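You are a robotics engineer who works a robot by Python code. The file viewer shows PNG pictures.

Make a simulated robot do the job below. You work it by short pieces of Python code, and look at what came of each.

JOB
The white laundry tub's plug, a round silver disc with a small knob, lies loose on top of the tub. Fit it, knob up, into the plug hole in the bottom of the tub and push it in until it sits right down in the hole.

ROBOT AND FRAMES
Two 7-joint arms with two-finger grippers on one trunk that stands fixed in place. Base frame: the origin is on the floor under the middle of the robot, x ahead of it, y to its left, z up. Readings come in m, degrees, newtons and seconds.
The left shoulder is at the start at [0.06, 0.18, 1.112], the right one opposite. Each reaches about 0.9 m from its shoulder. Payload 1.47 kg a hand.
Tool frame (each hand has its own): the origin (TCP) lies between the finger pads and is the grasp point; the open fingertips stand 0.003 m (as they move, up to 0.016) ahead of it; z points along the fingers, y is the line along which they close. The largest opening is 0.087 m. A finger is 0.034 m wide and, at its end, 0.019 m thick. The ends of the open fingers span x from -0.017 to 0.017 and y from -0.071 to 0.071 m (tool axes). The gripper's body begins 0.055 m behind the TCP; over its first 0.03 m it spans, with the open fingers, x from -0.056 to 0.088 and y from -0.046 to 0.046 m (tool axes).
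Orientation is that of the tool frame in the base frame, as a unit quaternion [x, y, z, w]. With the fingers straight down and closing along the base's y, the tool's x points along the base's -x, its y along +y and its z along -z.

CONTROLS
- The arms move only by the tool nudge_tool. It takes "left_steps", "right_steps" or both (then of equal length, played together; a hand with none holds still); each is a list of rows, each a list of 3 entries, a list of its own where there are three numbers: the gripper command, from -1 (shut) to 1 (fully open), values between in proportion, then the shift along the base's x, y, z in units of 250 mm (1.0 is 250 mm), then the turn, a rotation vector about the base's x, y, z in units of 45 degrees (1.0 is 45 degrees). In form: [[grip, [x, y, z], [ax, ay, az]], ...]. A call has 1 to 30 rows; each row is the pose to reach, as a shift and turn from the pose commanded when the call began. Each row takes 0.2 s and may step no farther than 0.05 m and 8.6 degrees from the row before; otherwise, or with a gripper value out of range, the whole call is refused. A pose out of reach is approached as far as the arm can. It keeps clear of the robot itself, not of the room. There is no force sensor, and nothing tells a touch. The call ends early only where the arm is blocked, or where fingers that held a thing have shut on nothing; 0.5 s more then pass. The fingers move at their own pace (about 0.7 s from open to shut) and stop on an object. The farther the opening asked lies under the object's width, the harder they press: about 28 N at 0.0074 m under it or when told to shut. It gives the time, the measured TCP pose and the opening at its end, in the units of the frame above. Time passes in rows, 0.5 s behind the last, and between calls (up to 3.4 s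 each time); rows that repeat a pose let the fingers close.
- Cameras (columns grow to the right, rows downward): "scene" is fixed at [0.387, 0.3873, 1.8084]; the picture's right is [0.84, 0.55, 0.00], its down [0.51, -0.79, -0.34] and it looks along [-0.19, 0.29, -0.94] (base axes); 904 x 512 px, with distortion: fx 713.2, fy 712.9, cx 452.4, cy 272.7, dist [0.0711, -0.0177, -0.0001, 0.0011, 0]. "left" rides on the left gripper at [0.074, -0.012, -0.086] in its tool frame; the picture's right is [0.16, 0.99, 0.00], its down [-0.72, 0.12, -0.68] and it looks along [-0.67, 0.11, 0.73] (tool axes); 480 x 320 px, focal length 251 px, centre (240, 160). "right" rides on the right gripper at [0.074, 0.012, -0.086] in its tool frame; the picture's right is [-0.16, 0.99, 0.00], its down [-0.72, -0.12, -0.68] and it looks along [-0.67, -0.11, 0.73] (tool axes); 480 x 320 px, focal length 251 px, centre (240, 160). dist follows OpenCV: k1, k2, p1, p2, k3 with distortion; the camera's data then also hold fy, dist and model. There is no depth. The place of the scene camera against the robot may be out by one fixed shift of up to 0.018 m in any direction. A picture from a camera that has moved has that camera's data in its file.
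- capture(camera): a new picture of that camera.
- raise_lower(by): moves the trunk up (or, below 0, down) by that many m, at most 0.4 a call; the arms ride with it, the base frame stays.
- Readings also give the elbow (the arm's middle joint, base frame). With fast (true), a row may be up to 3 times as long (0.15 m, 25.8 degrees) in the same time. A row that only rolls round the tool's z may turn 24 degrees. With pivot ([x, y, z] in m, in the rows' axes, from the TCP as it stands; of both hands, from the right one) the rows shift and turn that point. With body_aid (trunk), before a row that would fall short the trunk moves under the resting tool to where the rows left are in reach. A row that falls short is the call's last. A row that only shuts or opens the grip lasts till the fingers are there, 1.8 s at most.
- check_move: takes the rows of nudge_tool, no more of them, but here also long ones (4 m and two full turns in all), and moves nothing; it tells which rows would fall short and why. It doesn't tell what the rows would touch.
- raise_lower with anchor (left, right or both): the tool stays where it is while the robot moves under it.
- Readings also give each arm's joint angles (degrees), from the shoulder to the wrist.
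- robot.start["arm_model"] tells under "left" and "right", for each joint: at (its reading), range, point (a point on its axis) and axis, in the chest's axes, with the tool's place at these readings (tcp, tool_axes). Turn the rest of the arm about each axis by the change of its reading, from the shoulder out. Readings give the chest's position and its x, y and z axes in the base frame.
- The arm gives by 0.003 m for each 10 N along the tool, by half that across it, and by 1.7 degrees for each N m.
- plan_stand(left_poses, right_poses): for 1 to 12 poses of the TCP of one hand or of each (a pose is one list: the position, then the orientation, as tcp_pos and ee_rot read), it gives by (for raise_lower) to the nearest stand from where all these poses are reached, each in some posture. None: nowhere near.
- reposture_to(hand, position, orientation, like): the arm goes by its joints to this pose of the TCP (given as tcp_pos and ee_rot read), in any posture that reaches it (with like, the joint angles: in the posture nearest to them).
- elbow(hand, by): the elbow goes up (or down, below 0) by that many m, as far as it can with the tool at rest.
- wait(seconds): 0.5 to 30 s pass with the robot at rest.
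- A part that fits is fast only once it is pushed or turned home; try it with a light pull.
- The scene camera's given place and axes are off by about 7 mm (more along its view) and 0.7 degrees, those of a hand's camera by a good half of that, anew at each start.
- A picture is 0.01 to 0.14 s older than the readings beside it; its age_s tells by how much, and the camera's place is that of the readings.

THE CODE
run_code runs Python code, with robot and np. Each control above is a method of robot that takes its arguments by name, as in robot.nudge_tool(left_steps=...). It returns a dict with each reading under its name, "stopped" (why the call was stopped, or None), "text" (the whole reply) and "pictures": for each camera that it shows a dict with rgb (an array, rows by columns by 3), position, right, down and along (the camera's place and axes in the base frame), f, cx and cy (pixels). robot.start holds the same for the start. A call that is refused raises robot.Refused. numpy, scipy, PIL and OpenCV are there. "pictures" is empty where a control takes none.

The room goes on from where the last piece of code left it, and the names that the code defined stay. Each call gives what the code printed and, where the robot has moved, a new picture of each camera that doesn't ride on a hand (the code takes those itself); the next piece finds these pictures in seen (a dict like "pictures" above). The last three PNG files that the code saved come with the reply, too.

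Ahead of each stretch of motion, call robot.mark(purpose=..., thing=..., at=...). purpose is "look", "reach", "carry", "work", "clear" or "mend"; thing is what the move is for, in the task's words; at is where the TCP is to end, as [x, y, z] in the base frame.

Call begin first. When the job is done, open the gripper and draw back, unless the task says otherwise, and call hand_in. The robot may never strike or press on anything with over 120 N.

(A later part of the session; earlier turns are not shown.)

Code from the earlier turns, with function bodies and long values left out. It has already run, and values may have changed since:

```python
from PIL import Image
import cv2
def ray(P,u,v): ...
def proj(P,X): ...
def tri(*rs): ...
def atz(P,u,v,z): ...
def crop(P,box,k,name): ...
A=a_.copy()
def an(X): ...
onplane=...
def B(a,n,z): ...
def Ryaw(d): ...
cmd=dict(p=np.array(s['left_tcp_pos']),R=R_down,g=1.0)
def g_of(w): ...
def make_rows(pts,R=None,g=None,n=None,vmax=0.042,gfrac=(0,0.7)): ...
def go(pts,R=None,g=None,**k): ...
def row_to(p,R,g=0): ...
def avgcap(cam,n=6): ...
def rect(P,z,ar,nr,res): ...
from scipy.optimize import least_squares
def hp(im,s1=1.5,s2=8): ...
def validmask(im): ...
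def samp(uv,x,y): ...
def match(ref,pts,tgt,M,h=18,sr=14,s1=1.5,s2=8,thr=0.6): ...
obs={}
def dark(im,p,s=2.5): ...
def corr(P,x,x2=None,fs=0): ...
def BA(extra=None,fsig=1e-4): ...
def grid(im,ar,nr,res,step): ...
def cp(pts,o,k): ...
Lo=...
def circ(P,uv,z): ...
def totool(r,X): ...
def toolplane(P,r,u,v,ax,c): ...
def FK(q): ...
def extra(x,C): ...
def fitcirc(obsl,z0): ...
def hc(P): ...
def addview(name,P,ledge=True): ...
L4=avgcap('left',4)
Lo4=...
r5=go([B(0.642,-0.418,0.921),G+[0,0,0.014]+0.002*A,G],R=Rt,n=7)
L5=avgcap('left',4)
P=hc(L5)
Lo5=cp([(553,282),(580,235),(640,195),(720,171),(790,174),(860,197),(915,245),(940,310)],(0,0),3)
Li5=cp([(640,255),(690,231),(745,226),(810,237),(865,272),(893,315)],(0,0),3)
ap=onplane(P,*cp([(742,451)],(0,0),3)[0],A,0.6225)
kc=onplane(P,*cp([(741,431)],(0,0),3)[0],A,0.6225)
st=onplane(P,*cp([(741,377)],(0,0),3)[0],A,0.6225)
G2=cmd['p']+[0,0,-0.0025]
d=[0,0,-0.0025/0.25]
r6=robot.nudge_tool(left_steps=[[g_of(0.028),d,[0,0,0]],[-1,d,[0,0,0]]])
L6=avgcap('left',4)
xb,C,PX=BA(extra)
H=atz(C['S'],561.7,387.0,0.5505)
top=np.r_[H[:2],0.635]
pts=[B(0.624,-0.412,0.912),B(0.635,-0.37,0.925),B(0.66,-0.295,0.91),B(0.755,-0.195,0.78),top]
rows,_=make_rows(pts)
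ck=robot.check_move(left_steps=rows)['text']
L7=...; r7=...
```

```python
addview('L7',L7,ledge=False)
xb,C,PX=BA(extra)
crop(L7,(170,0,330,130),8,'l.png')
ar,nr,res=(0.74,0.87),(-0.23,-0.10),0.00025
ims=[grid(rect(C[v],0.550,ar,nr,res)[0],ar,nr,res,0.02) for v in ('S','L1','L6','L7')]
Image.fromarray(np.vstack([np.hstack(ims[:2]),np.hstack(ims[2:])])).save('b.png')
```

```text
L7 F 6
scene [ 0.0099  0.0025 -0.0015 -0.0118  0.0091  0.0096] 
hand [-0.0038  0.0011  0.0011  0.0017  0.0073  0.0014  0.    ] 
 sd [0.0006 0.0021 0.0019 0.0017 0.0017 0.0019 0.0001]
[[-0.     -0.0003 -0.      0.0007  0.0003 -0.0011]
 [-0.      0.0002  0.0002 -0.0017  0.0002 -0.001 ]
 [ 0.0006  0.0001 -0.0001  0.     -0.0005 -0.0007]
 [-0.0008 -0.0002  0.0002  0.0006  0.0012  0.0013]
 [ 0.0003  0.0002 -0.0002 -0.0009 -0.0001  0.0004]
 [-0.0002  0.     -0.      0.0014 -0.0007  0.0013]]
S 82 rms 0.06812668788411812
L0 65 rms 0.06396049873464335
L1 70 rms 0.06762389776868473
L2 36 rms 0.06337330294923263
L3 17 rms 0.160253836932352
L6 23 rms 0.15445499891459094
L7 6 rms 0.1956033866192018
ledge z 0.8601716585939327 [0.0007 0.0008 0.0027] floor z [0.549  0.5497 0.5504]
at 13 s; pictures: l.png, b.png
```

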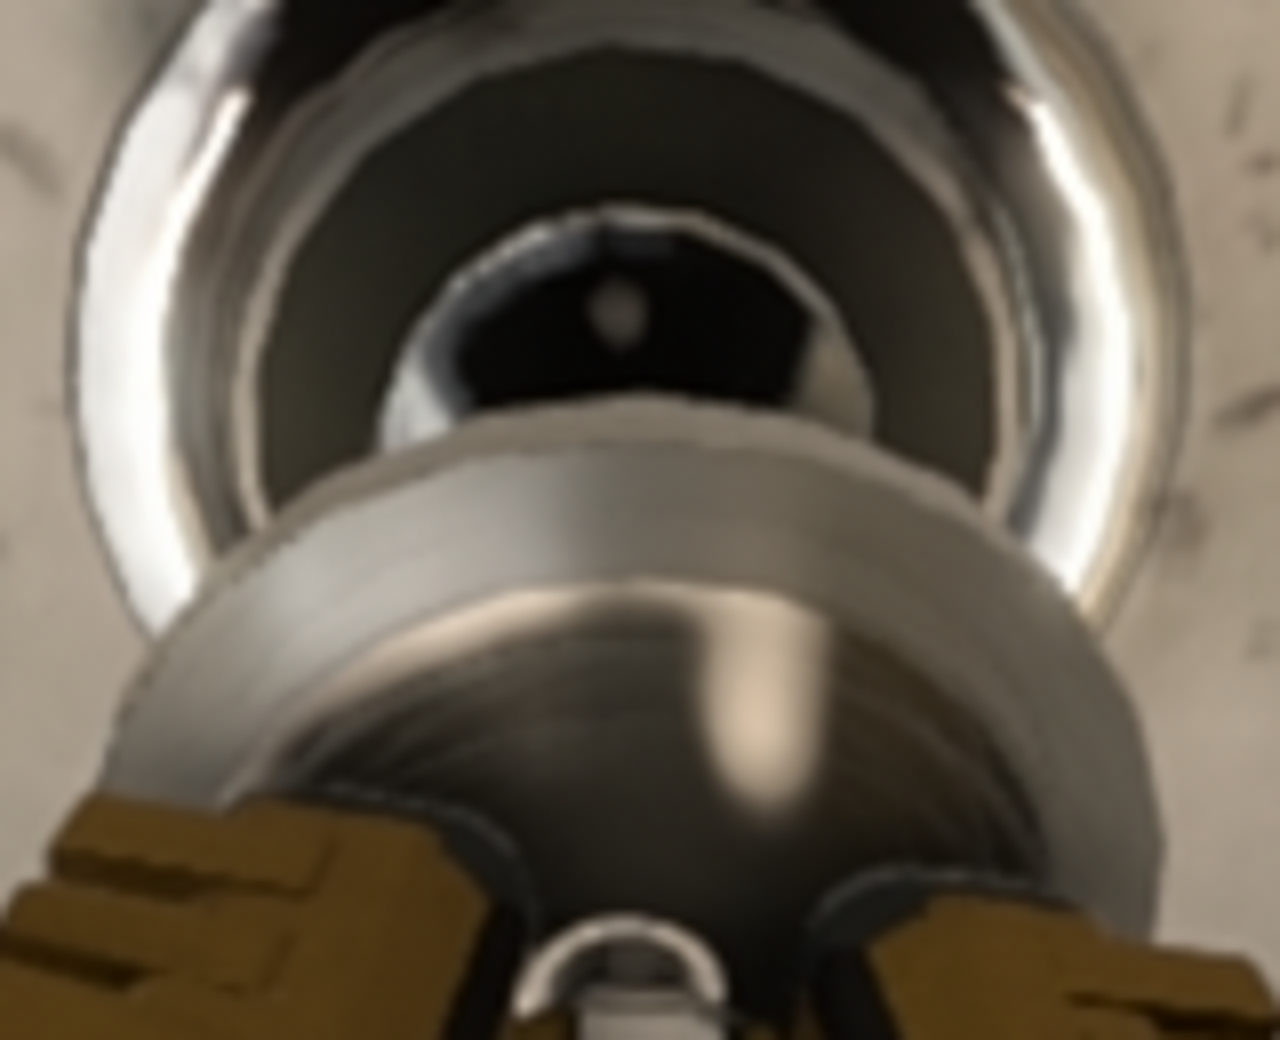

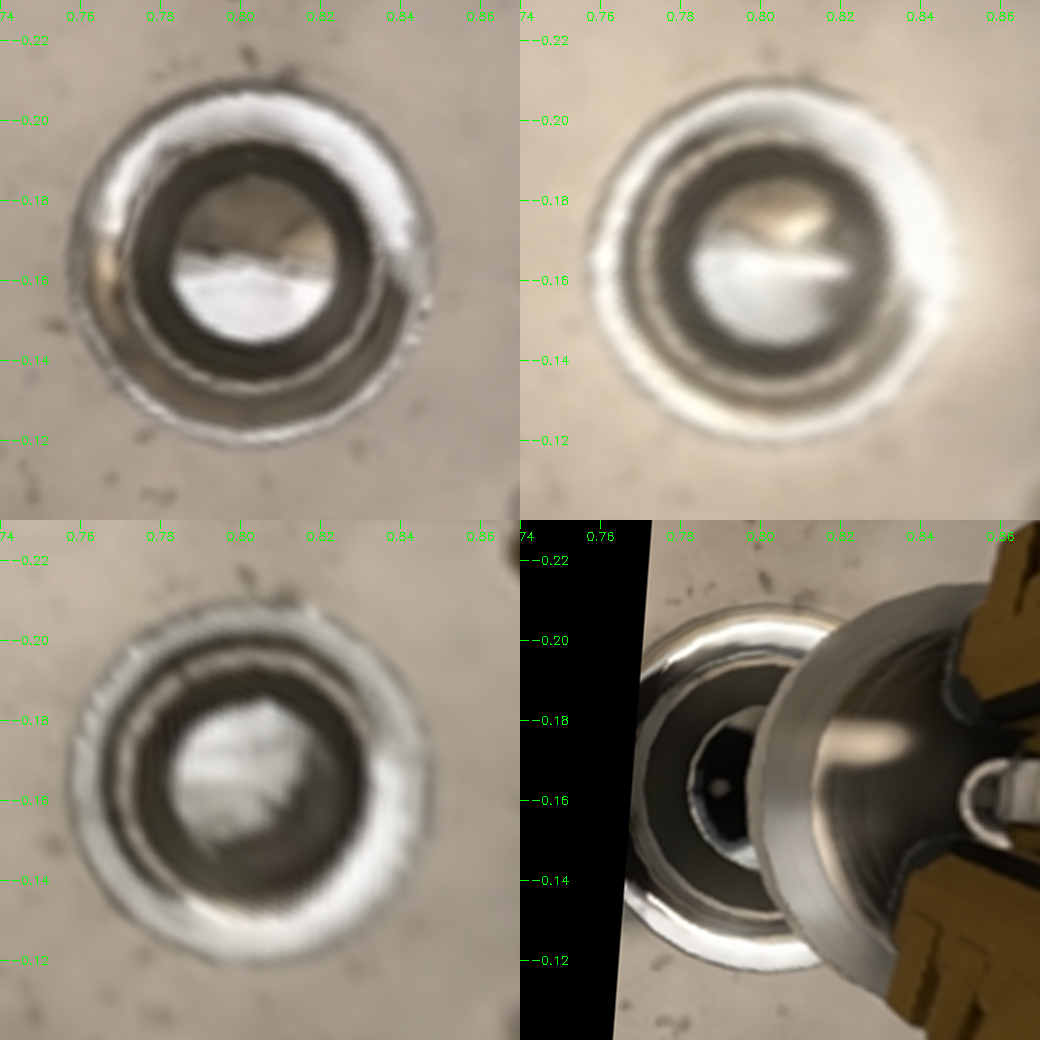

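```python
P=hc(L7);o=(170,0)
Hf=cp([(182,5),(125,110),(85,235),(68,370),(80,500),(120,610),(1085,5),(1150,130),(1185,260),(1190,380),(1160,515),(1115,610)],o,8)
Hd=cp([(268,500),(258,400),(290,265),(365,152),(480,80),(610,44),(740,55),(860,120),(950,235),(995,360),(992,470)],o,8)
Hc=cp([(380,430),(410,335),(465,262),(540,220),(610,203),(700,210),(780,255),(845,330),(872,410)],o,8)
Sf=cp([(168,470),(200,330),(300,220),(460,170),(620,205),(740,320),(795,490),(755,650),(640,765),(490,798),(330,755),(210,630)],(522,347),12)
Sd=cp([(277,480),(330,335),(475,277),(630,335),(688,480),(630,630),(485,688),(335,630)],(522,347),12)
Sc=cp([(347,480),(385,375),(485,335),(590,378),(627,480),(590,577),(485,617),(385,577)],(522,347),12)
for nm,a,b_ in (('flange',Hf,Sf),('dark',Hd,Sd),('centre',Hc,Sc)):
    c=fitcirc([(C['L7'],a),(C['S'],b_)],0.55);print(nm,an(c[:3]),c[3:], 'hand only',circ(P,a,c[2]))
Po=cp([(110,770),(135,700),(230,585),(330,515),(470,458),(630,437),(800,448),(940,505),(1060,600),(1135,720),(1163,850)],o,8)
Pb=cp([(280,520),(370,460),(480,415),(640,391),(810,415),(950,485)],o,8)
Pi=cp([(235,785),(320,685),(430,620),(520,592),(630,582),(760,592),(870,635),(970,715),(1040,820)],o,8)
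tp=np.array(r7['left_tcp_pos']);print('tcp',an(tp))
for dz in (0.019,0.021,0.023): print(dz,circ(P,Po,tp[2]-dz),circ(P,Pi,tp[2]-dz+0.004))
for dz in (0.023,0.025,0.027): print(dz,'lower edge',[round(float(np.linalg.norm(an(atz(P,*p,tp[2]-dz))[:2]-an(tp)[:2])),4) for p in Pb])
```

```text
flange [ 0.8022 -0.1633  0.5521] [0.0461 0.0007] hand only [ 0.8012 -0.1631  0.0458  0.0003]
dark [ 0.8021 -0.1636  0.5505] [0.0309 0.0008] hand only [ 0.8014 -0.1632  0.0306  0.0002]
centre [ 0.8031 -0.1639  0.5507] [0.0212 0.0009] hand only [ 0.8021 -0.1632  0.0205  0.0001]
tcp [ 0.8016 -0.1612  0.636 ]
0.019 [ 0.7992 -0.1627  0.032   0.0001] [ 0.7978 -0.1626  0.025   0.0001]
0.021 [ 0.8009 -0.1626  0.0326  0.0001] [ 0.7995 -0.1625  0.0256  0.0001]
0.023 [ 0.8025 -0.1626  0.0333  0.0001] [ 0.8012 -0.1624  0.0261  0.0001]
0.023 lower edge [0.0329, 0.0335, 0.0342, 0.0348, 0.035, 0.0346]
0.025 lower edge [0.0322, 0.0327, 0.0333, 0.0338, 0.0341, 0.034]
0.027 lower edge [0.0315, 0.0319, 0.0323, 0.0329, 0.0333, 0.0333]
at 13 s; pictures: none, as the robot has not moved
```

```python
Hxy=B(0.8018,-0.1625,0)
robot.mark(purpose='carry',thing="the plug, into the plug hole",at=(Hxy+[0,0,0.578]).tolist())
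r8=go([Hxy+[0,0,0.586]],n=5)
L8=avgcap('left',4);S8=avgcap('scene',4)
crop(L8,(0,0,480,320),3,'l.png');crop(L8,(150,10,350,160),7,'l2.png');print('elbow',an(np.array(r8['left_elbow'])),'tcp',an(np.array(r8['left_tcp_pos'])))
```

```text
time_s: 14.4
left_tcp_pos: [0.4446, 0.6873, 0.587]
left_ee_rot: [-0.276, 0.96, 0.015, 0.052]
left_opening: 0.0049
left_joint angles: [51.6, 74.5, -13.1, 47.4, 4.9, 36.4, -25.0]
left_elbow: [0.2764, 0.47, 1.0024]
left joints allow a turn about the tool's z of: [170.0, -220.0]
trunk travel left (down, up): [-0.042, 0.188]
chest position: [0.0307, -0.0005, 1.0405]
stopped None cmd [0.4434 0.6875 0.586 ]
elbow [ 0.5295 -0.1302  1.0024] tcp [ 0.8025 -0.1614  0.587 ]
at 14 s; pictures: scene, l.png, l2.png
```

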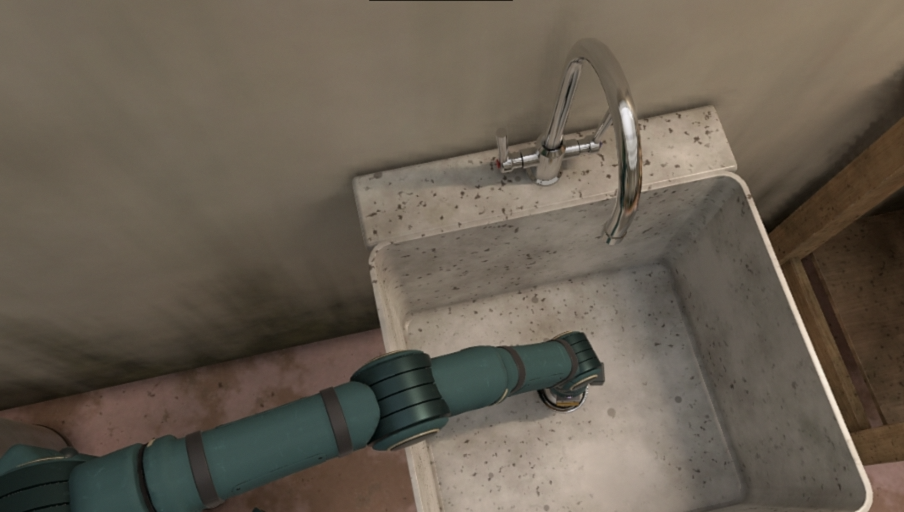

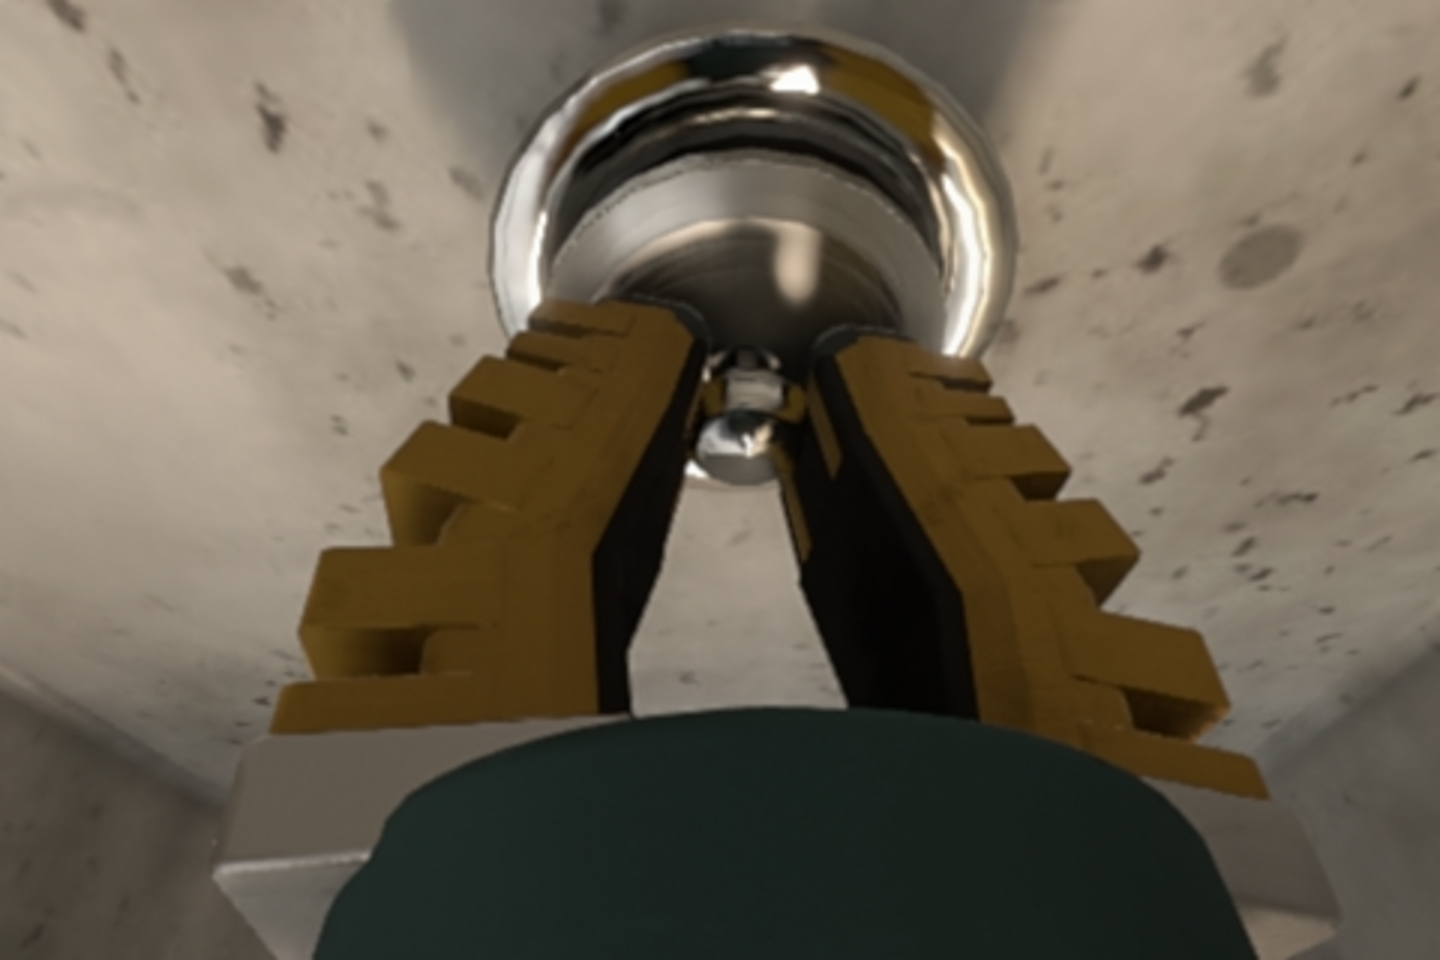

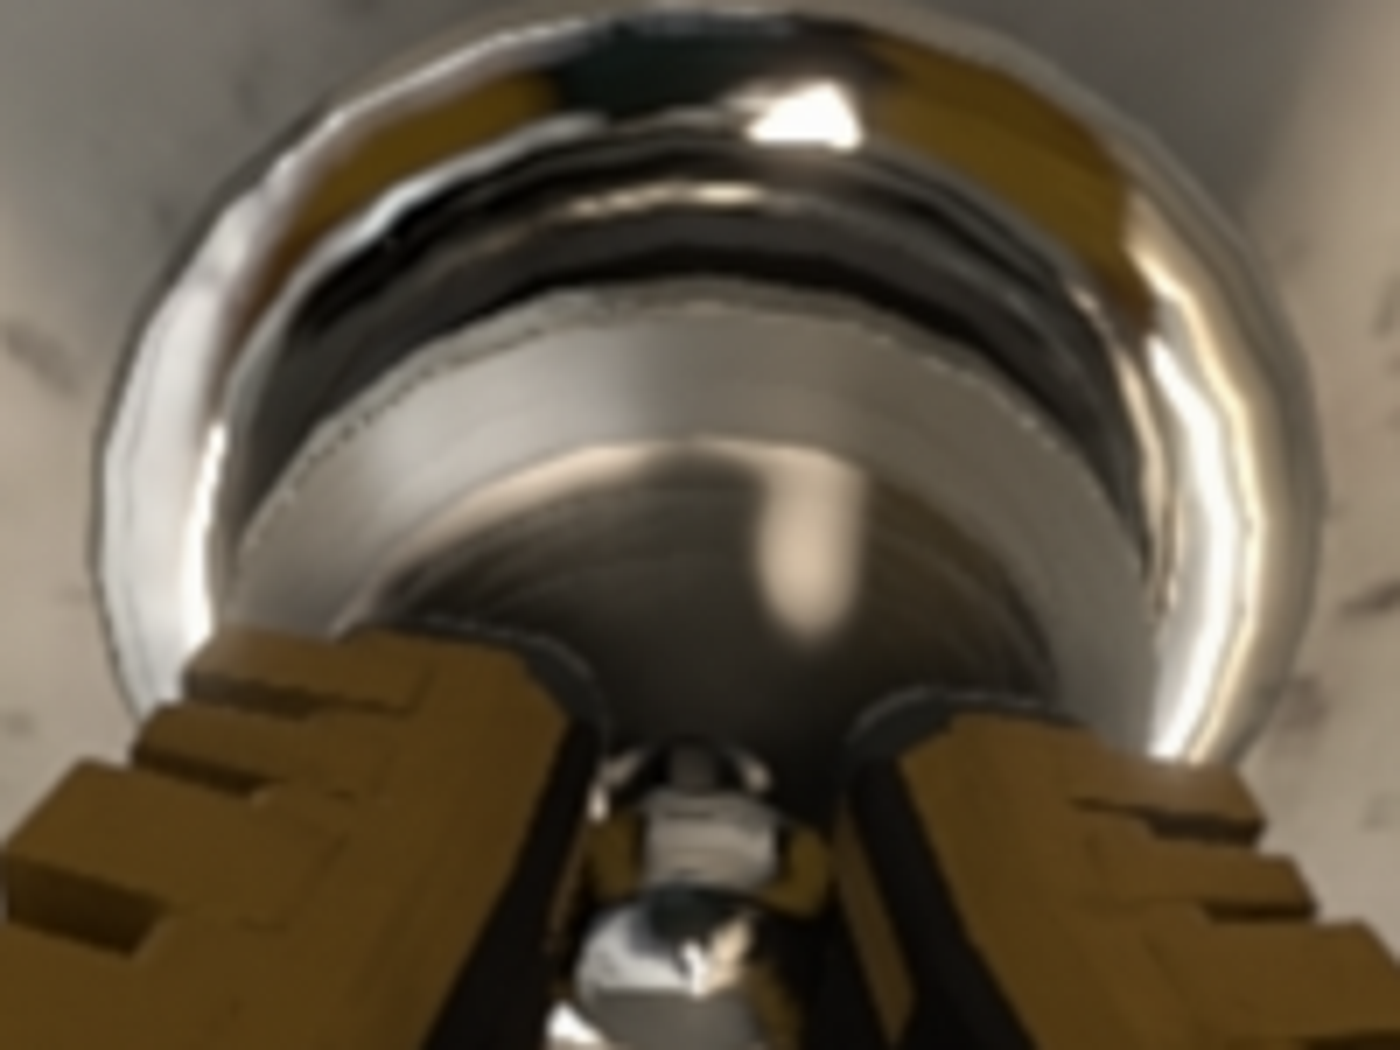

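```python
P=hc(L8)
Hf8=cp([(115,715),(88,570),(97,430),(140,310),(210,210),(320,112),(440,50),(590,6),(830,2),(980,35),(1110,105),(1225,210),(1300,340),(1328,490),(1305,640),(1255,750)],(150,10),7)
for z in (0.550,0.552,0.554): print(z,circ(P,Hf8,z),circ(hc(L7),Hf,z))
tp=np.array(r8['left_tcp_pos'])
for dz in (0.021,0.023): print(dz,circ(P,Po,tp[2]-dz))
```

```text
0.55 [ 0.8032 -0.1636  0.047   0.0002] [ 0.8022 -0.163   0.0464  0.0003]
0.552 [ 0.8017 -0.1637  0.0462  0.0002] [ 0.8012 -0.1631  0.0458  0.0003]
0.554 [ 0.8003 -0.1637  0.0453  0.0002] [ 0.8002 -0.1631  0.0452  0.0003]
0.021 [ 0.7999 -0.1628  0.0325  0.0001]
0.023 [ 0.8015 -0.1627  0.0331  0.0001]
at 14 s; pictures: none, as the robot has not moved
```

```python
Hxy=B(0.8019,-0.1636,0)
robot.mark(purpose='work',thing="the plug, pushed down into the plug hole",at=(Hxy+[0,0,0.575]).tolist())
r9=go([Hxy+[0,0,0.583],Hxy+[0,0,0.572]],n=5)
L9=avgcap('left',4)
crop(L9,(150,10,350,160),7,'l2.png');print('elbow',an(np.array(r9['left_elbow'])),'tcp',an(np.array(r9['left_tcp_pos'])))
```

```text
time_s: 15.6
left_tcp_pos: [0.4439, 0.6879, 0.5764]
left_ee_rot: [-0.276, 0.96, 0.018, 0.053]
left_opening: 0.0075
left_joint angles: [52.0, 76.4, -13.1, 45.0, 4.9, 36.8, -24.9]
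left_elbow: [0.2759, 0.4688, 0.988]
left joints allow a turn about the tool's z of: [170.0, -220.0]
trunk travel left (down, up): [-0.042, 0.188]
chest position: [0.0299, -0.0003, 1.0418]
stopped None cmd [0.4427 0.6884 0.572 ]
elbow [ 0.5283 -0.1297  0.988 ] tcp [ 0.8024 -0.1624  0.5764]
at 16 s; pictures: scene, l2.png
```

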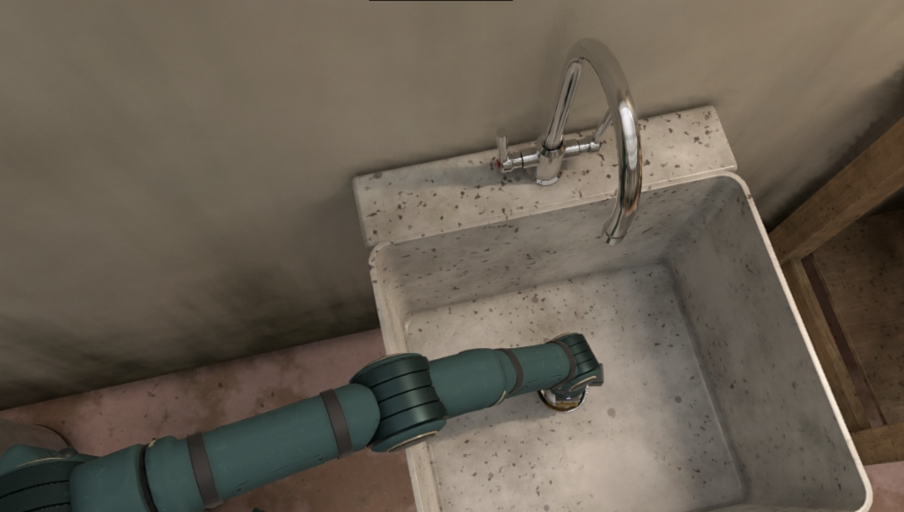

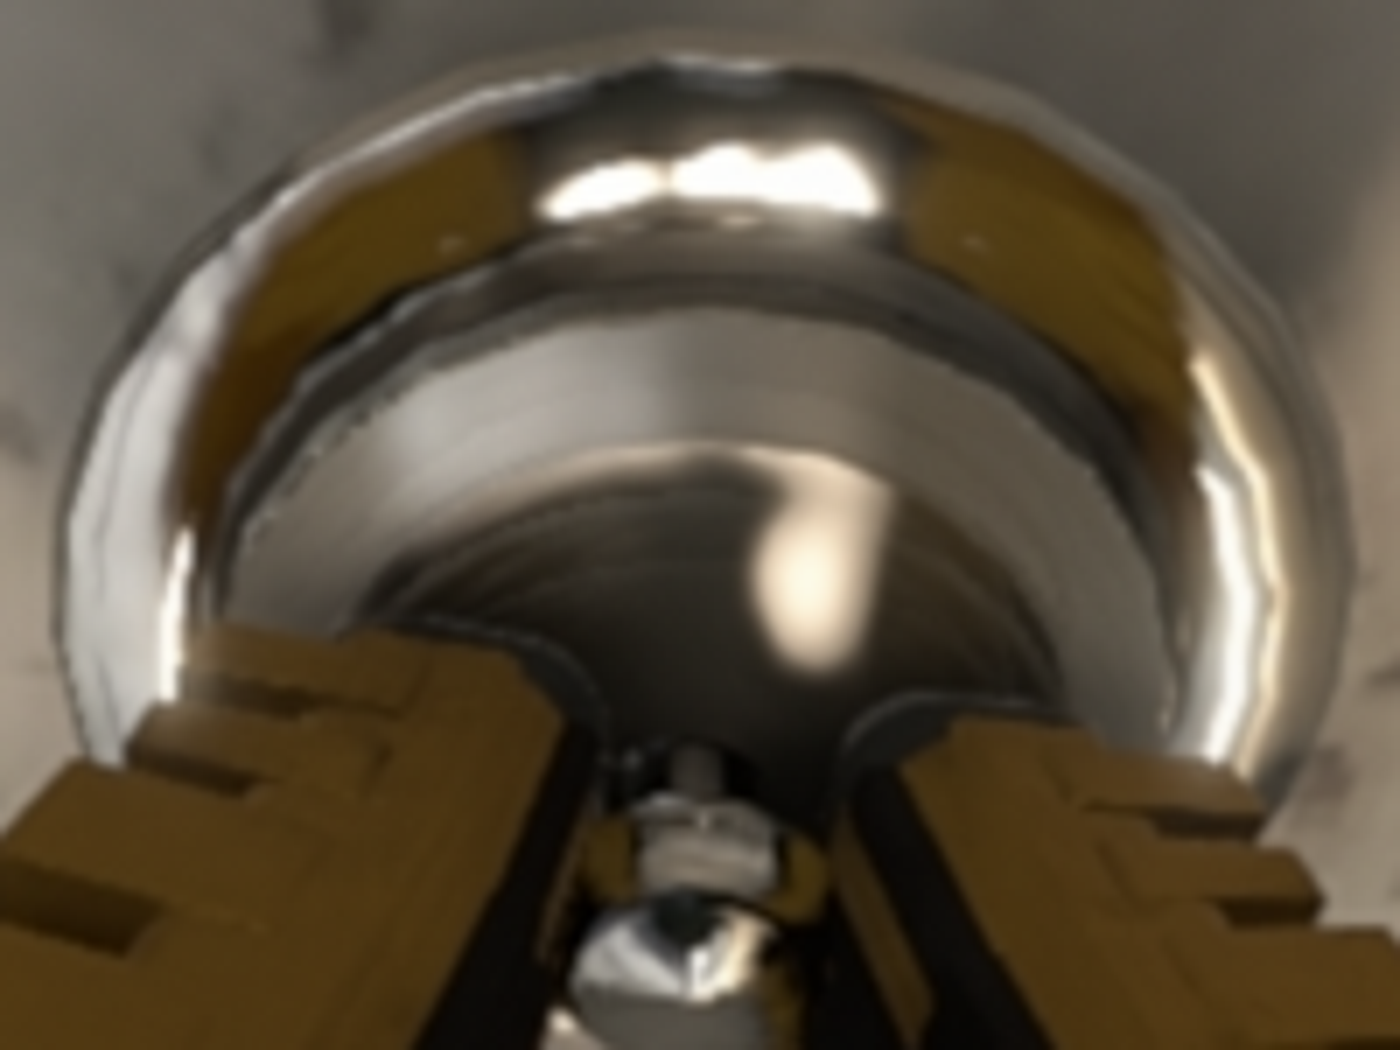

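```python
r10=go([Hxy+[0,0,0.5635]],n=4)
L10=avgcap('left',4)
crop(L10,(150,10,350,160),7,'l2.png');print('elbow',an(np.array(r10['left_elbow'])),'tcp',an(np.array(r10['left_tcp_pos'])))
```

```text
time_s: 16.8
left_tcp_pos: [0.444, 0.6899, 0.572]
left_ee_rot: [-0.276, 0.96, 0.017, 0.054]
left_opening: 0.0138
left_joint angles: [52.3, 77.6, -13.0, 43.2, 4.9, 37.3, -24.9]
left_elbow: [0.2758, 0.4717, 0.9801]
left joints allow a turn about the tool's z of: [170.0, -210.0]
trunk travel left (down, up): [-0.042, 0.188]
chest position: [0.0289, -0.002, 1.0411]
stopped None cmd [0.4427 0.6884 0.5635]
elbow [ 0.5303 -0.1318  0.9801] tcp [ 0.8039 -0.1637  0.572 ]
at 17 s; pictures: scene, l2.png
```

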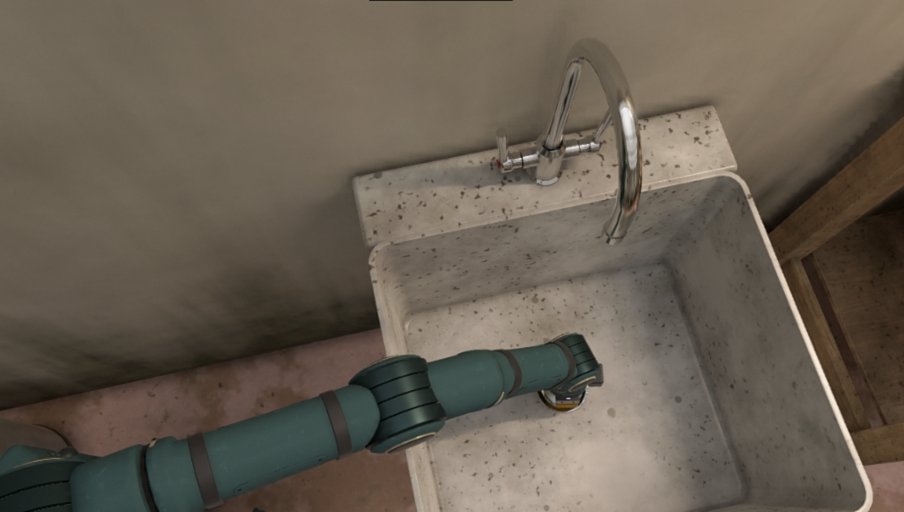

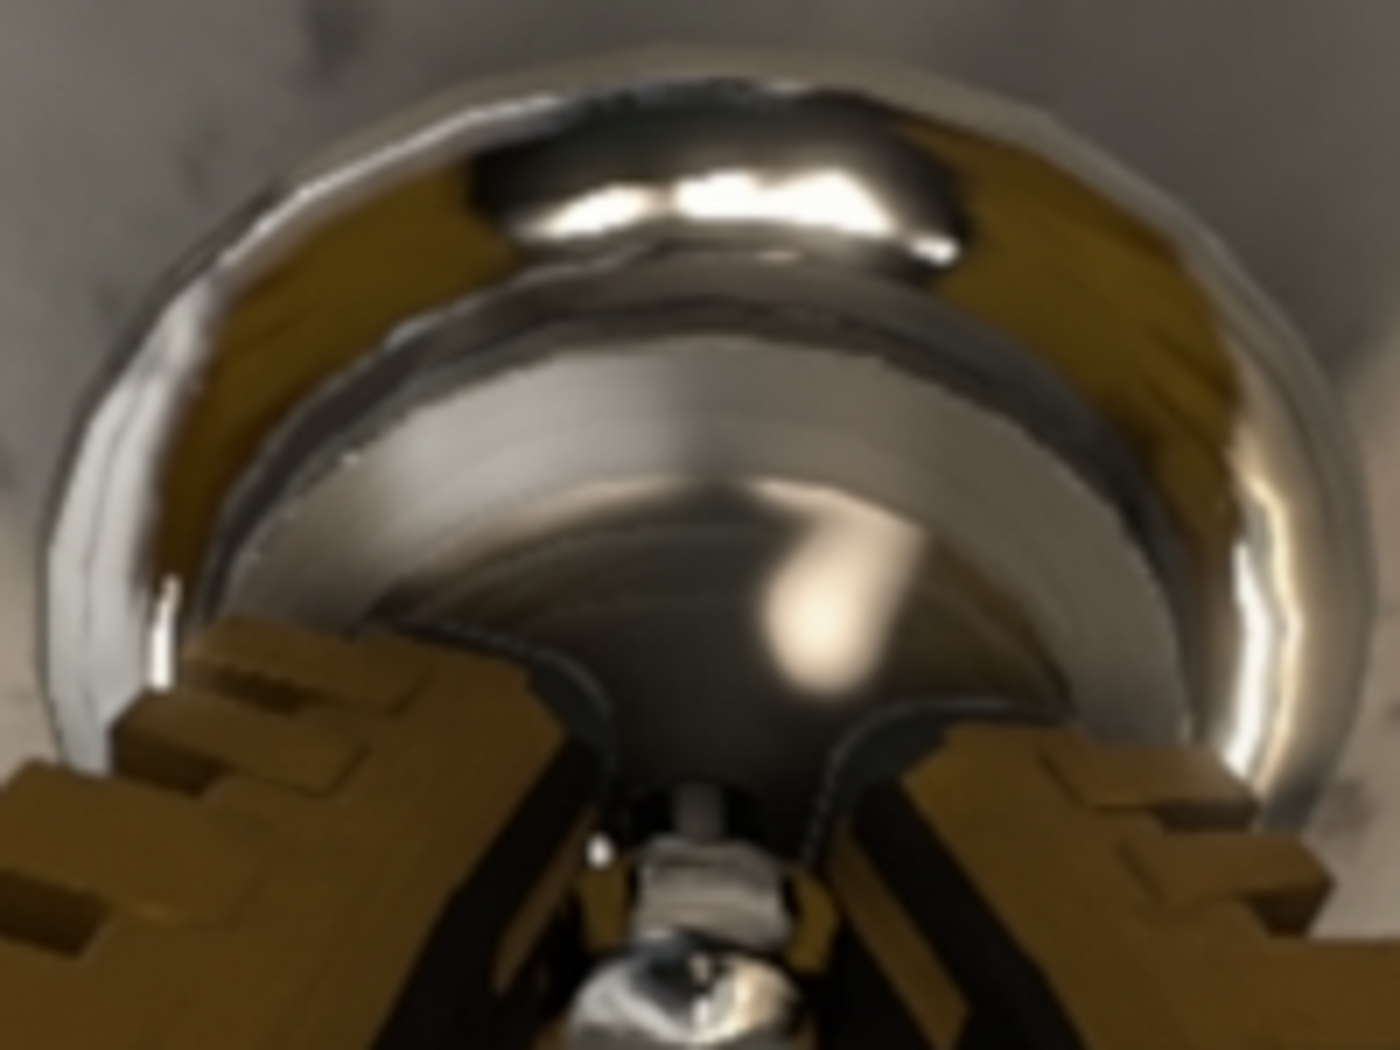

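```python
from scipy.ndimage import map_coordinates, gaussian_filter
def localise(P,ref):
    Pc=hc(P);par=(0.5497,(0.74,0.95),(-0.33,0.0),0.0004)
    rf=rect(ref,*par);m=cv2.erode(validmask(rf[0]),np.ones((45,45),np.uint8));cv2.circle(m,(int(0.062/0.0004),int(0.1665/0.0004)),150,0,-1)
    pts=cv2.goodFeaturesToTrack(hp(rf[0],2,8),50,0.02,15,mask=m,blockSize=9)[:,0].round()
    o=match(rf,pts,rect(Pc,*par),np.eye(3),sr=12,h=16,s1=2,thr=0.75)
    X=np.array([B(0.74+pts[i][0]*0.0004,-0.33+pts[i][1]*0.0004,0.5497) for i in o]);uv=np.array(list(o.values()))
    so=least_squares(lambda x:np.r_[(proj(corr(Pc,x),X)-uv).ravel()/0.2,x/np.r_[[0.002]*3,[0.004]*3]],np.zeros(6),x_scale=0.001,loss='soft_l1')
    print(' loc',len(o),so.x,np.std(so.fun)*0.2)
    return corr(Pc,so.x)
def edgepts(P,c,r,z,angs,w=0.0015,sign=0):
    g=gaussian_filter(cv2.cvtColor(P['rgb'],cv2.COLOR_RGB2GRAY).astype(float),0.5);out=[]
    rr=np.linspace(r-w,r+w,41)
    for t in np.radians(angs):
        uv=proj(P,np.array([B(c[0]+q*np.cos(t),c[1]+q*np.sin(t),z) for q in rr]))
        d=np.gradient(map_coordinates(g,[uv[:,1],uv[:,0]],order=3));d=np.abs(d) if sign==0 else sign*d
        i=d.argmax()
        if 0<i<40: out.append(uv[i])
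    return np.array(out)
P8=localise(L8,C['L7']);P9=localise(L9,P8);P10=localise(L10,P8)
Po9=cp([(232,590),(250,520),(345,435),(450,368),(570,322),(700,305),(850,315),(980,370),(1090,465),(1155,580),(1175,690)],(150,10),7)
Pi9=cp([(400,565),(500,490),(600,455),(700,443),(810,452),(910,495),(1000,570),(1060,670)],(150,10),7)
Po10=cp([(235,580),(345,468),(450,398),(570,355),(700,336),(850,345),(985,400),(1100,495),(1165,600),(1190,715)],(150,10),7)
Pi10=cp([(400,592),(500,525),(600,488),(700,476),(820,484),(920,525),(1010,600),(1075,700)],(150,10),7)
def fixr(P,uv,r,z0):
    so=least_squares(lambda c:np.linalg.norm(np.array([an(atz(P,*p,c[2]))[:2] for p in uv])-c[:2],axis=1)-r,[an(P['position'])[0]+0.085,an(P['position'])[1],z0],x_scale=0.001);return so.x
print('ledge',fixr(hc(L5),Lo5,0.0335,0.864),fixr(hc(L5),Li5,0.0262,0.868))
for nm,P,a,b_ in (('8',P8,Po,Pi),('9',P9,Po9,Pi9),('10',P10,Po10,Pi10)): print(nm,fixr(P,a,0.0335,0.556),fixr(P,b_,0.0262,0.56))
ar,nr,res=(0.745,0.82),(-0.225,-0.10),0.00015
Image.fromarray(np.hstack([grid(rect(P,0.554,ar,nr,res)[0],ar,nr,res,0.02) for P in (P9,P10)])).save('b.png')
```

```text
loc 25 [-0.0005 -0.0001  0.0004  0.001  -0.0012 -0.0004] 0.1090220720953842
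 loc 34 [-0.0005 -0.0012 -0.0004  0.002  -0.0006 -0.0011] 0.3377272946042317
 loc 31 [-0.0013 -0.0014  0.0005  0.0002 -0.0002 -0.0001] 0.4132557277235286
ledge [ 0.6229 -0.4171  0.865 ] [ 0.6223 -0.4168  0.868 ]
8 [ 0.8025 -0.162   0.5624] [ 0.8009 -0.1619  0.5668]
9 [ 0.8009 -0.1625  0.5566] [ 0.8026 -0.1627  0.5559]
10 [ 0.8017 -0.1628  0.5557] [ 0.8026 -0.163   0.5562]
at 17 s; pictures: b.png
```

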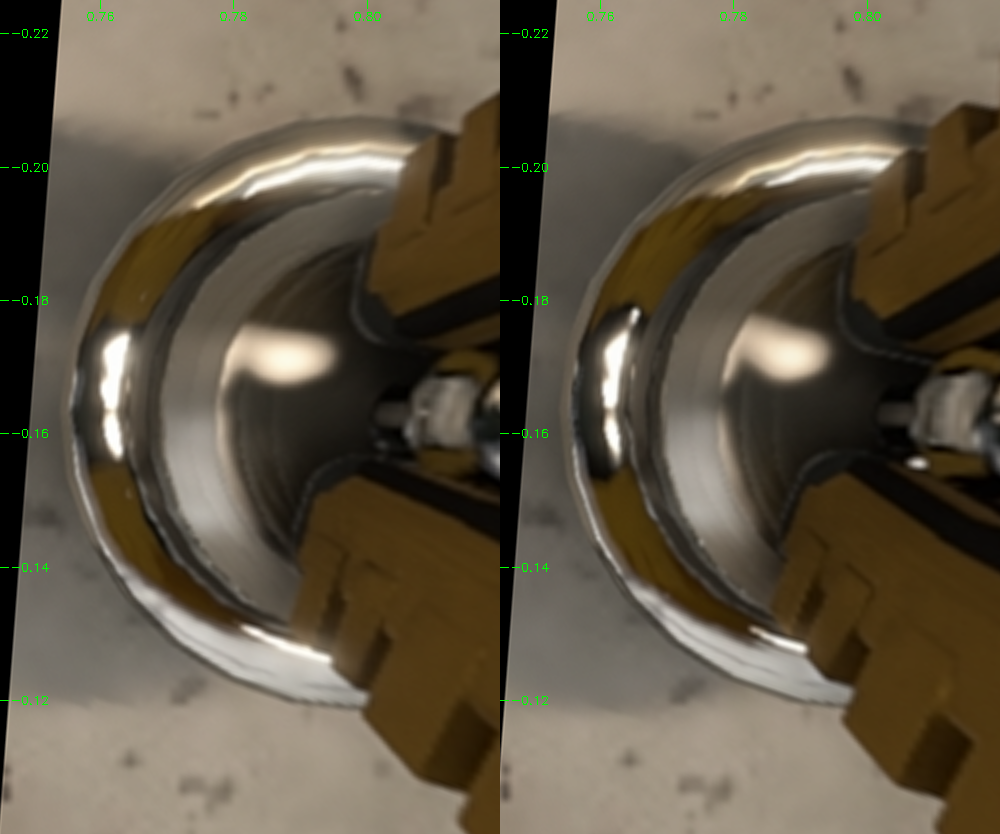

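```python
robot.mark(purpose='work',thing="the plug, checked with a light pull",at=(Hxy+[0,0,0.578]).tolist())
r11=go([Hxy+[0,0,0.578]],n=5)
L11=avgcap('left',4)
crop(L11,(150,10,350,160),7,'l2.png');print('tcp',an(np.array(r11['left_tcp_pos'])))
P11=localise(L11,P9)
Image.fromarray(np.hstack([grid(rect(P,0.554,ar,nr,res)[0],ar,nr,res,0.02) for P in (P9,P10,P11)])).save('b.png')
```

```text
time_s: 18.2
left_tcp_pos: [0.4431, 0.6878, 0.5795]
left_ee_rot: [-0.275, 0.96, 0.016, 0.052]
left_opening: 0.0084
left_joint angles: [52.0, 75.7, -13.0, 46.1, 4.9, 36.5, -25.1]
left_elbow: [0.2758, 0.4689, 0.9954]
left joints allow a turn about the tool's z of: [170.0, -220.0]
trunk travel left (down, up): [-0.042, 0.188]
chest position: [0.0303, -0.0003, 1.042]
stopped None cmd [0.4427 0.6884 0.578 ]
tcp [ 0.8018 -0.1629  0.5795]
 loc 36 [-0.0019 -0.0011  0.0006  0.001  -0.001   0.0018] 0.1239385471666151
at 18 s; pictures: scene, l2.png, b.png
```

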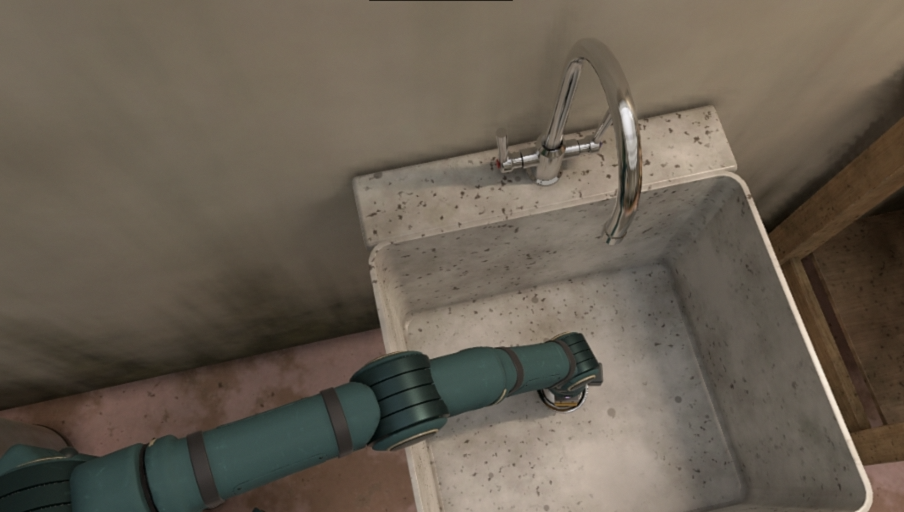

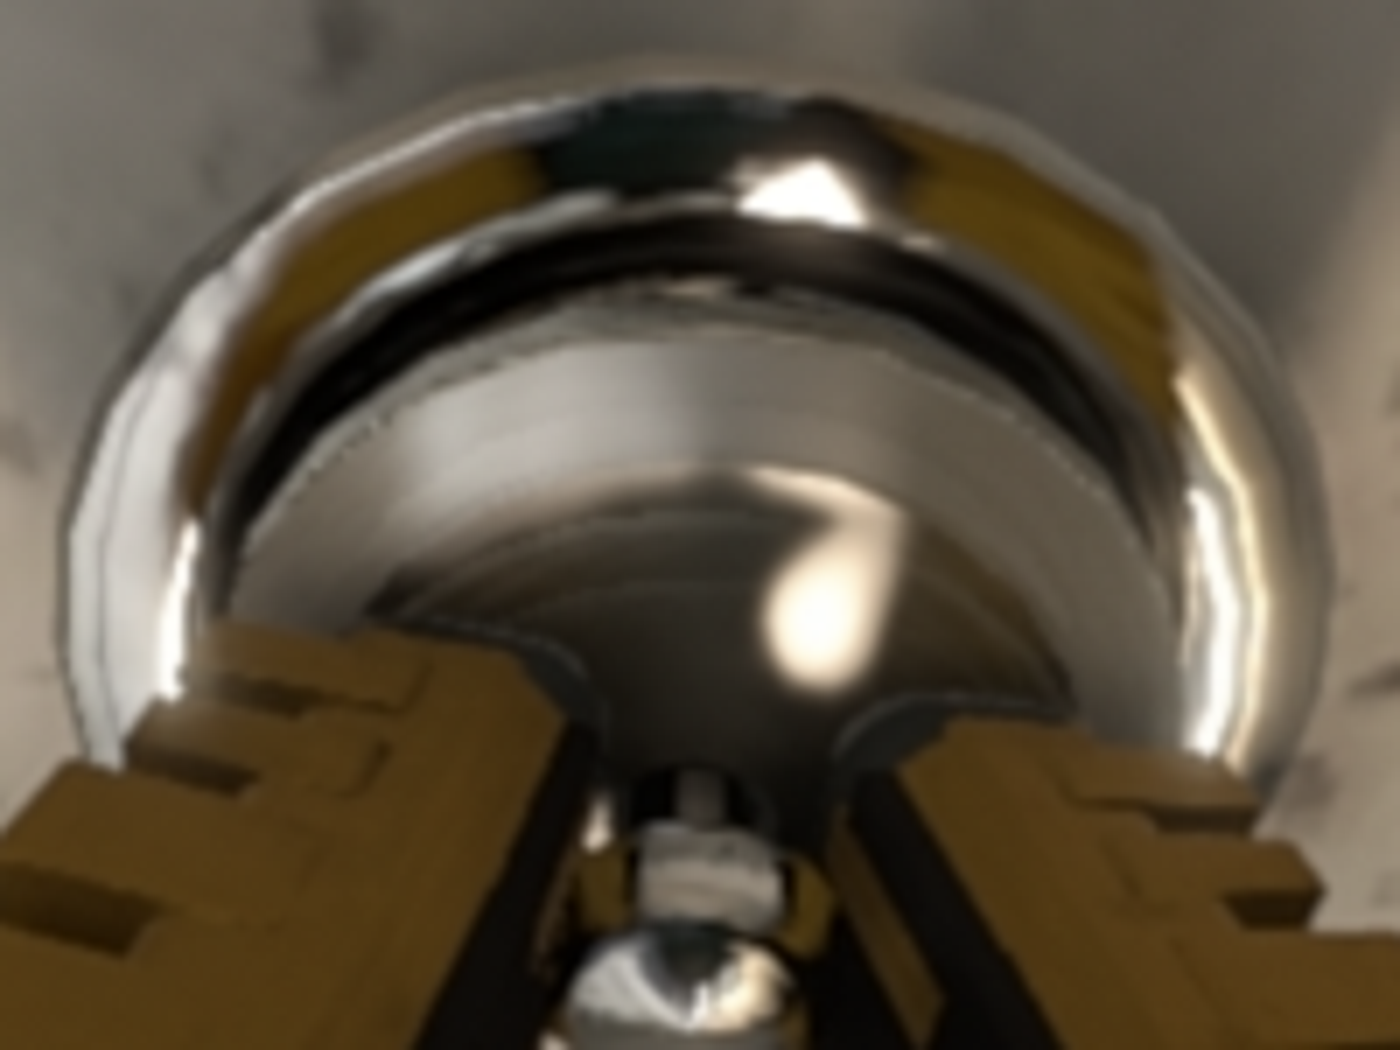

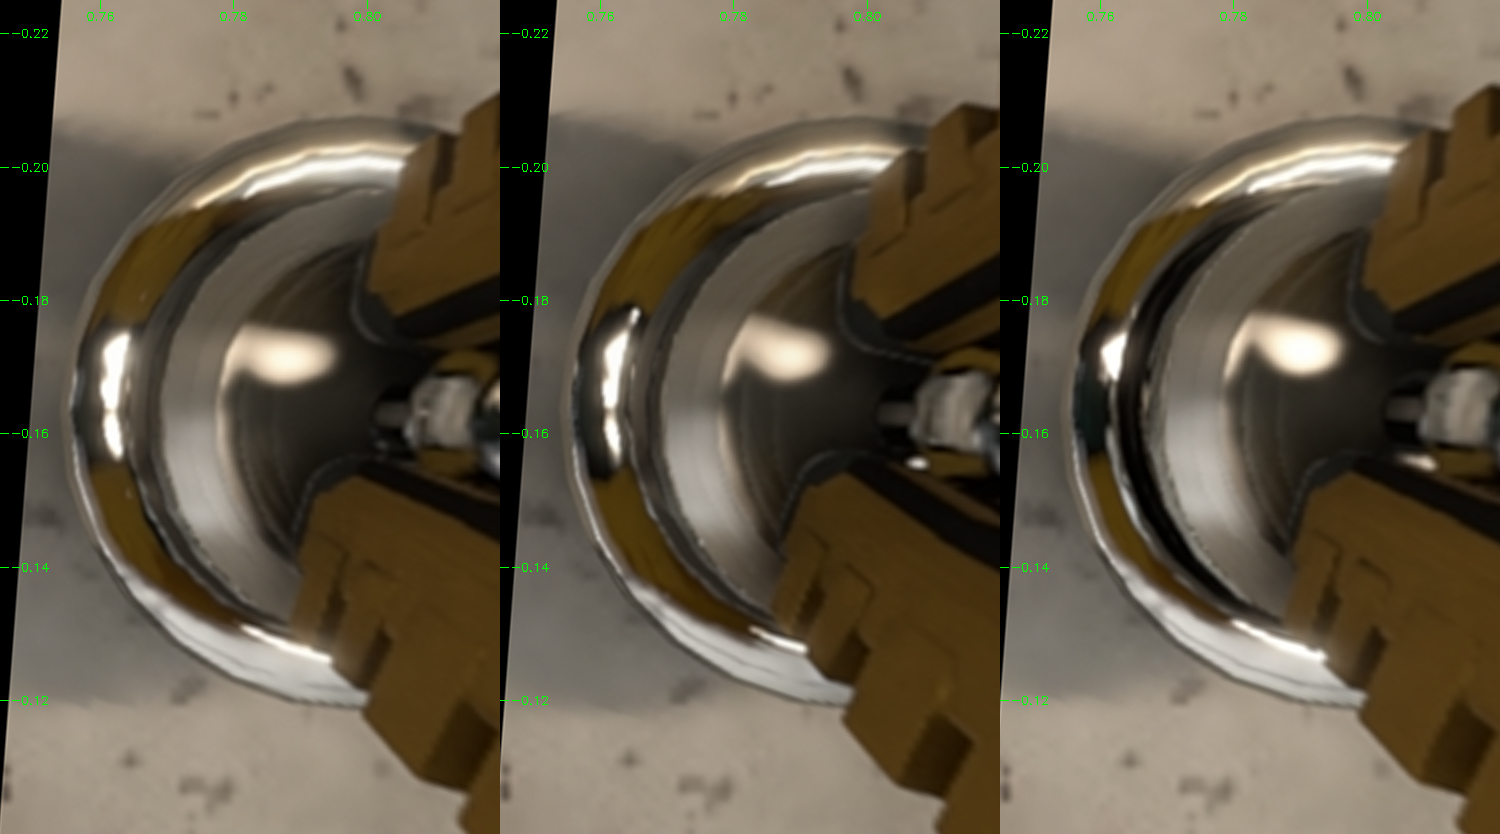

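```python
from scipy.optimize import minimize
def photo_loc(P,ref,zp,region,mask_fn,prior=None):
    # dense alignment on a plane; orientation held near the readings
    Pc=hc(P) if prior is None else prior
    res=0.0005;ar,nr=region
    rf,_=rect(ref,zp,ar,nr,res);aa,nn=np.meshgrid(np.arange(*ar,res),np.arange(*nr,res))
    for it in range(3):
        tg=rect(Pc,zp,ar,nr,res)
        m=cv2.erode(validmask(rf)&validmask(tg[0])&mask_fn(aa,nn).astype(np.uint8),np.ones((25,25),np.uint8))
        a=hp(rf,1.6,5);b=hp(tg[0],1.6,5)
        pts=cv2.goodFeaturesToTrack(a,60,0.03,10,mask=m,blockSize=7)[:,0].round().astype(int);X=[];uv=[];h=9;sr=7
        for x,y in pts:
            if min(x,y)<h+sr or x+h+sr>=a.shape[1] or y+h+sr>=a.shape[0]: continue
            c=cv2.matchTemplate(b[y-h-sr:y+h+sr+1,x-h-sr:x+h+sr+1],a[y-h:y+h+1,x-h:x+h+1],cv2.TM_CCOEFF_NORMED);j,k=np.unravel_index(c.argmax(),c.shape)
            if c[j,k]<0.85 or min(j,k)==0 or max(j,k)==2*sr: continue
            dx=k-sr+0.5*(c[j,k-1]-c[j,k+1])/(c[j,k-1]-2*c[j,k]+c[j,k+1]);dy=j-sr+0.5*(c[j-1,k]-c[j+1,k])/(c[j-1,k]-2*c[j,k]+c[j+1,k])
            X.append(B(aa[y,x],nn[y,x],zp));uv.append(samp(tg[1],x+dx,y+dy))
        X=np.array(X);uv=np.array(uv);P0=hc(P)
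        so=least_squares(lambda x:np.r_[(proj(corr(P0,x),X)-uv).ravel()/0.15,x/np.r_[[0.002]*3,[0.003]*3]],np.zeros(6),x_scale=0.001,loss='soft_l1')
        Pc=corr(P0,so.x)
    print(' n',len(X),'cam',an(Pc['position']),'reading',an(P0['position']),'med',np.median(np.abs(so.fun))*0.15)
    return Pc
fl=((0.74,0.96),(-0.35,0.02));mf=lambda a,n:np.hypot(a-0.803,n+0.1635)>0.05
Q7=photo_loc(L7,C['S'],0.5497,fl,mf)
Q8=photo_loc(L8,Q7,0.5497,fl,mf)
Q9,Q10,Q11=[photo_loc(L,Q8,0.5497,fl,mf) for L in (L9,L10,L11)]
Po11=cp([(235,590),(262,515),(345,450),(450,385),(570,348),(700,334),(850,340),(985,392),(1100,488),(1160,590),(1183,700)],(150,10),7)
Hf9=cp([(85,760),(52,625),(63,485),(110,360),(175,260),(300,155),(430,85),(580,42),(700,30),(850,38),(990,72),(1130,150),(1250,260),(1330,400),(1358,550),(1338,700)],(150,10),7)
Hf10=cp([(55,760),(35,640),(48,500),(95,380),(165,275),(290,170),(430,100),(580,55),(700,44),(850,52),(1000,90),(1140,168),(1265,285),(1348,425),(1377,575),(1355,730)],(150,10),7)
c=fitcirc([(Q7,Hf),(Q8,Hf8),(Q9,Hf9),(Q10,Hf10),(C['S'],Sf)],0.55);print('flange',an(c[:3]),c[3:]);HC=an(c[:3])
c=fitcirc([(Q7,Hd),(C['S'],Sd)],0.55);print('dark',an(c[:3]),c[3:])
def fixa(P,uv,a0,z0):
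    so=least_squares(lambda c:np.linalg.norm(np.array([an(atz(P,*p,c[1]))[:2] for p in uv])-[a0,c[0]],axis=1)-c[2],[an(P['position'])[1],z0,0.033],x_scale=0.001);return so.x
for nm,P,a in (('8',Q8,Po),('9',Q9,Po9),('10',Q10,Po10),('11',Q11,Po11)):
    print(nm,'r fixed',fixr(P,a,0.0338,0.556),'a fixed (n,z,r)',fixa(P,a,HC[0],0.556))
print('ledge',fixr(hc(L5),Lo5,0.0338,0.864),fixr(C['L2'],Lo,0.0338,0.864),fixr(hc(L4),Lo4,0.0338,0.864))
Po6=cp([(110,420),(190,300),(310,208),(470,147),(635,118),(810,133),(960,200),(1075,290),(1150,400),(1178,530)],(170,40),8)
print('ledge6',fixr(C['L6'],Po6,0.0338,0.864),fixa(C['L6'],Po6,0.6225,0.864))
```

```text
n 56 cam [ 0.7217 -0.1672  0.7116] reading [ 0.7204 -0.1657  0.7134] med 0.09548925756960358
 n 48 cam [ 0.7215 -0.1668  0.6623] reading [ 0.7197 -0.1658  0.6638] med 0.03897906513842647
 n 40 cam [ 0.7216 -0.1671  0.6528] reading [ 0.7211 -0.166   0.6545] med 0.031115612244777737
 n 39 cam [ 0.7223 -0.1672  0.6481] reading [ 0.7213 -0.167   0.6504] med 0.033325575265394036
 n 41 cam [ 0.7203 -0.1679  0.6543] reading [ 0.7192 -0.1683  0.6565] med 0.03184782091776839
flange [ 0.8031 -0.1645  0.5499] [0.0461 0.0003]
dark [ 0.8032 -0.1646  0.5484] [0.0307 0.0004]
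8 r fixed [ 0.8049 -0.1634  0.5604] a fixed (n,z,r) [-0.1635  0.5627  0.0331]
9 r fixed [ 0.8033 -0.164   0.5548] a fixed (n,z,r) [-0.164   0.555   0.0337]
10 r fixed [ 0.8041 -0.1643  0.5539] a fixed (n,z,r) [-0.1643  0.555   0.0334]
11 r fixed [ 0.8014 -0.1647  0.5594] a fixed (n,z,r) [-0.1646  0.5573  0.0345]
ledge [ 0.6237 -0.417   0.8641] [ 0.6825 -0.4169  0.8678] [ 0.6305 -0.448   1.0024]
ledge6 [ 0.6212 -0.4182  0.8661] [-0.4181  0.8646  0.0343]
at 18 s; pictures: none, as the robot has not moved
```

```python
Hxy=B(0.8017,-0.1638,0)
robot.mark(purpose='work',thing="the plug, lifted clear and pushed home again",at=(Hxy+[0,0,0.571]).tolist())
def zrows(zs,g=-1.0):
    rows=[[g,((Hxy+[0,0,z]-cmd['p'])/0.25).tolist(),[0,0,0]] for z in zs]
    r=robot.nudge_tool(left_steps=rows);cmd.update(p=Hxy+[0,0,zs[-1]],g=g)
    print(r['time_s'],'tcp',an(np.array(r['left_tcp_pos'])),r['left_ee_rot'],'open',r['left_opening'],'elbow',an(np.array(r['left_elbow'])),r['stopped']);return r
r12=zrows([0.585,0.591,0.591,0.585,0.578,0.572,0.566,0.561,0.558,0.5565])
L12=avgcap('left',4)
crop(L12,(150,10,350,160),7,'l2.png');crop(L12,(0,0,480,320),3,'l.png')
Q12=photo_loc(L12,Q8,0.5497,fl,mf)
Image.fromarray(np.hstack([grid(rect(P,0.554,ar,nr,res)[0],ar,nr,res,0.02) for P in (Q9,Q10,Q12)])).save('b.png')
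```

```text
20.4 tcp [ 0.8016 -0.1628  0.5724] [-0.276, 0.96, 0.016, 0.051] open 0.0138 elbow [ 0.5265 -0.1308  0.9791] None
 n 37 cam [ 0.7213 -0.168   0.6474] reading [ 0.7192 -0.1673  0.6497] med 0.03739196157566482
at 20 s; pictures: scene, l2.png, l.png, b.png
```

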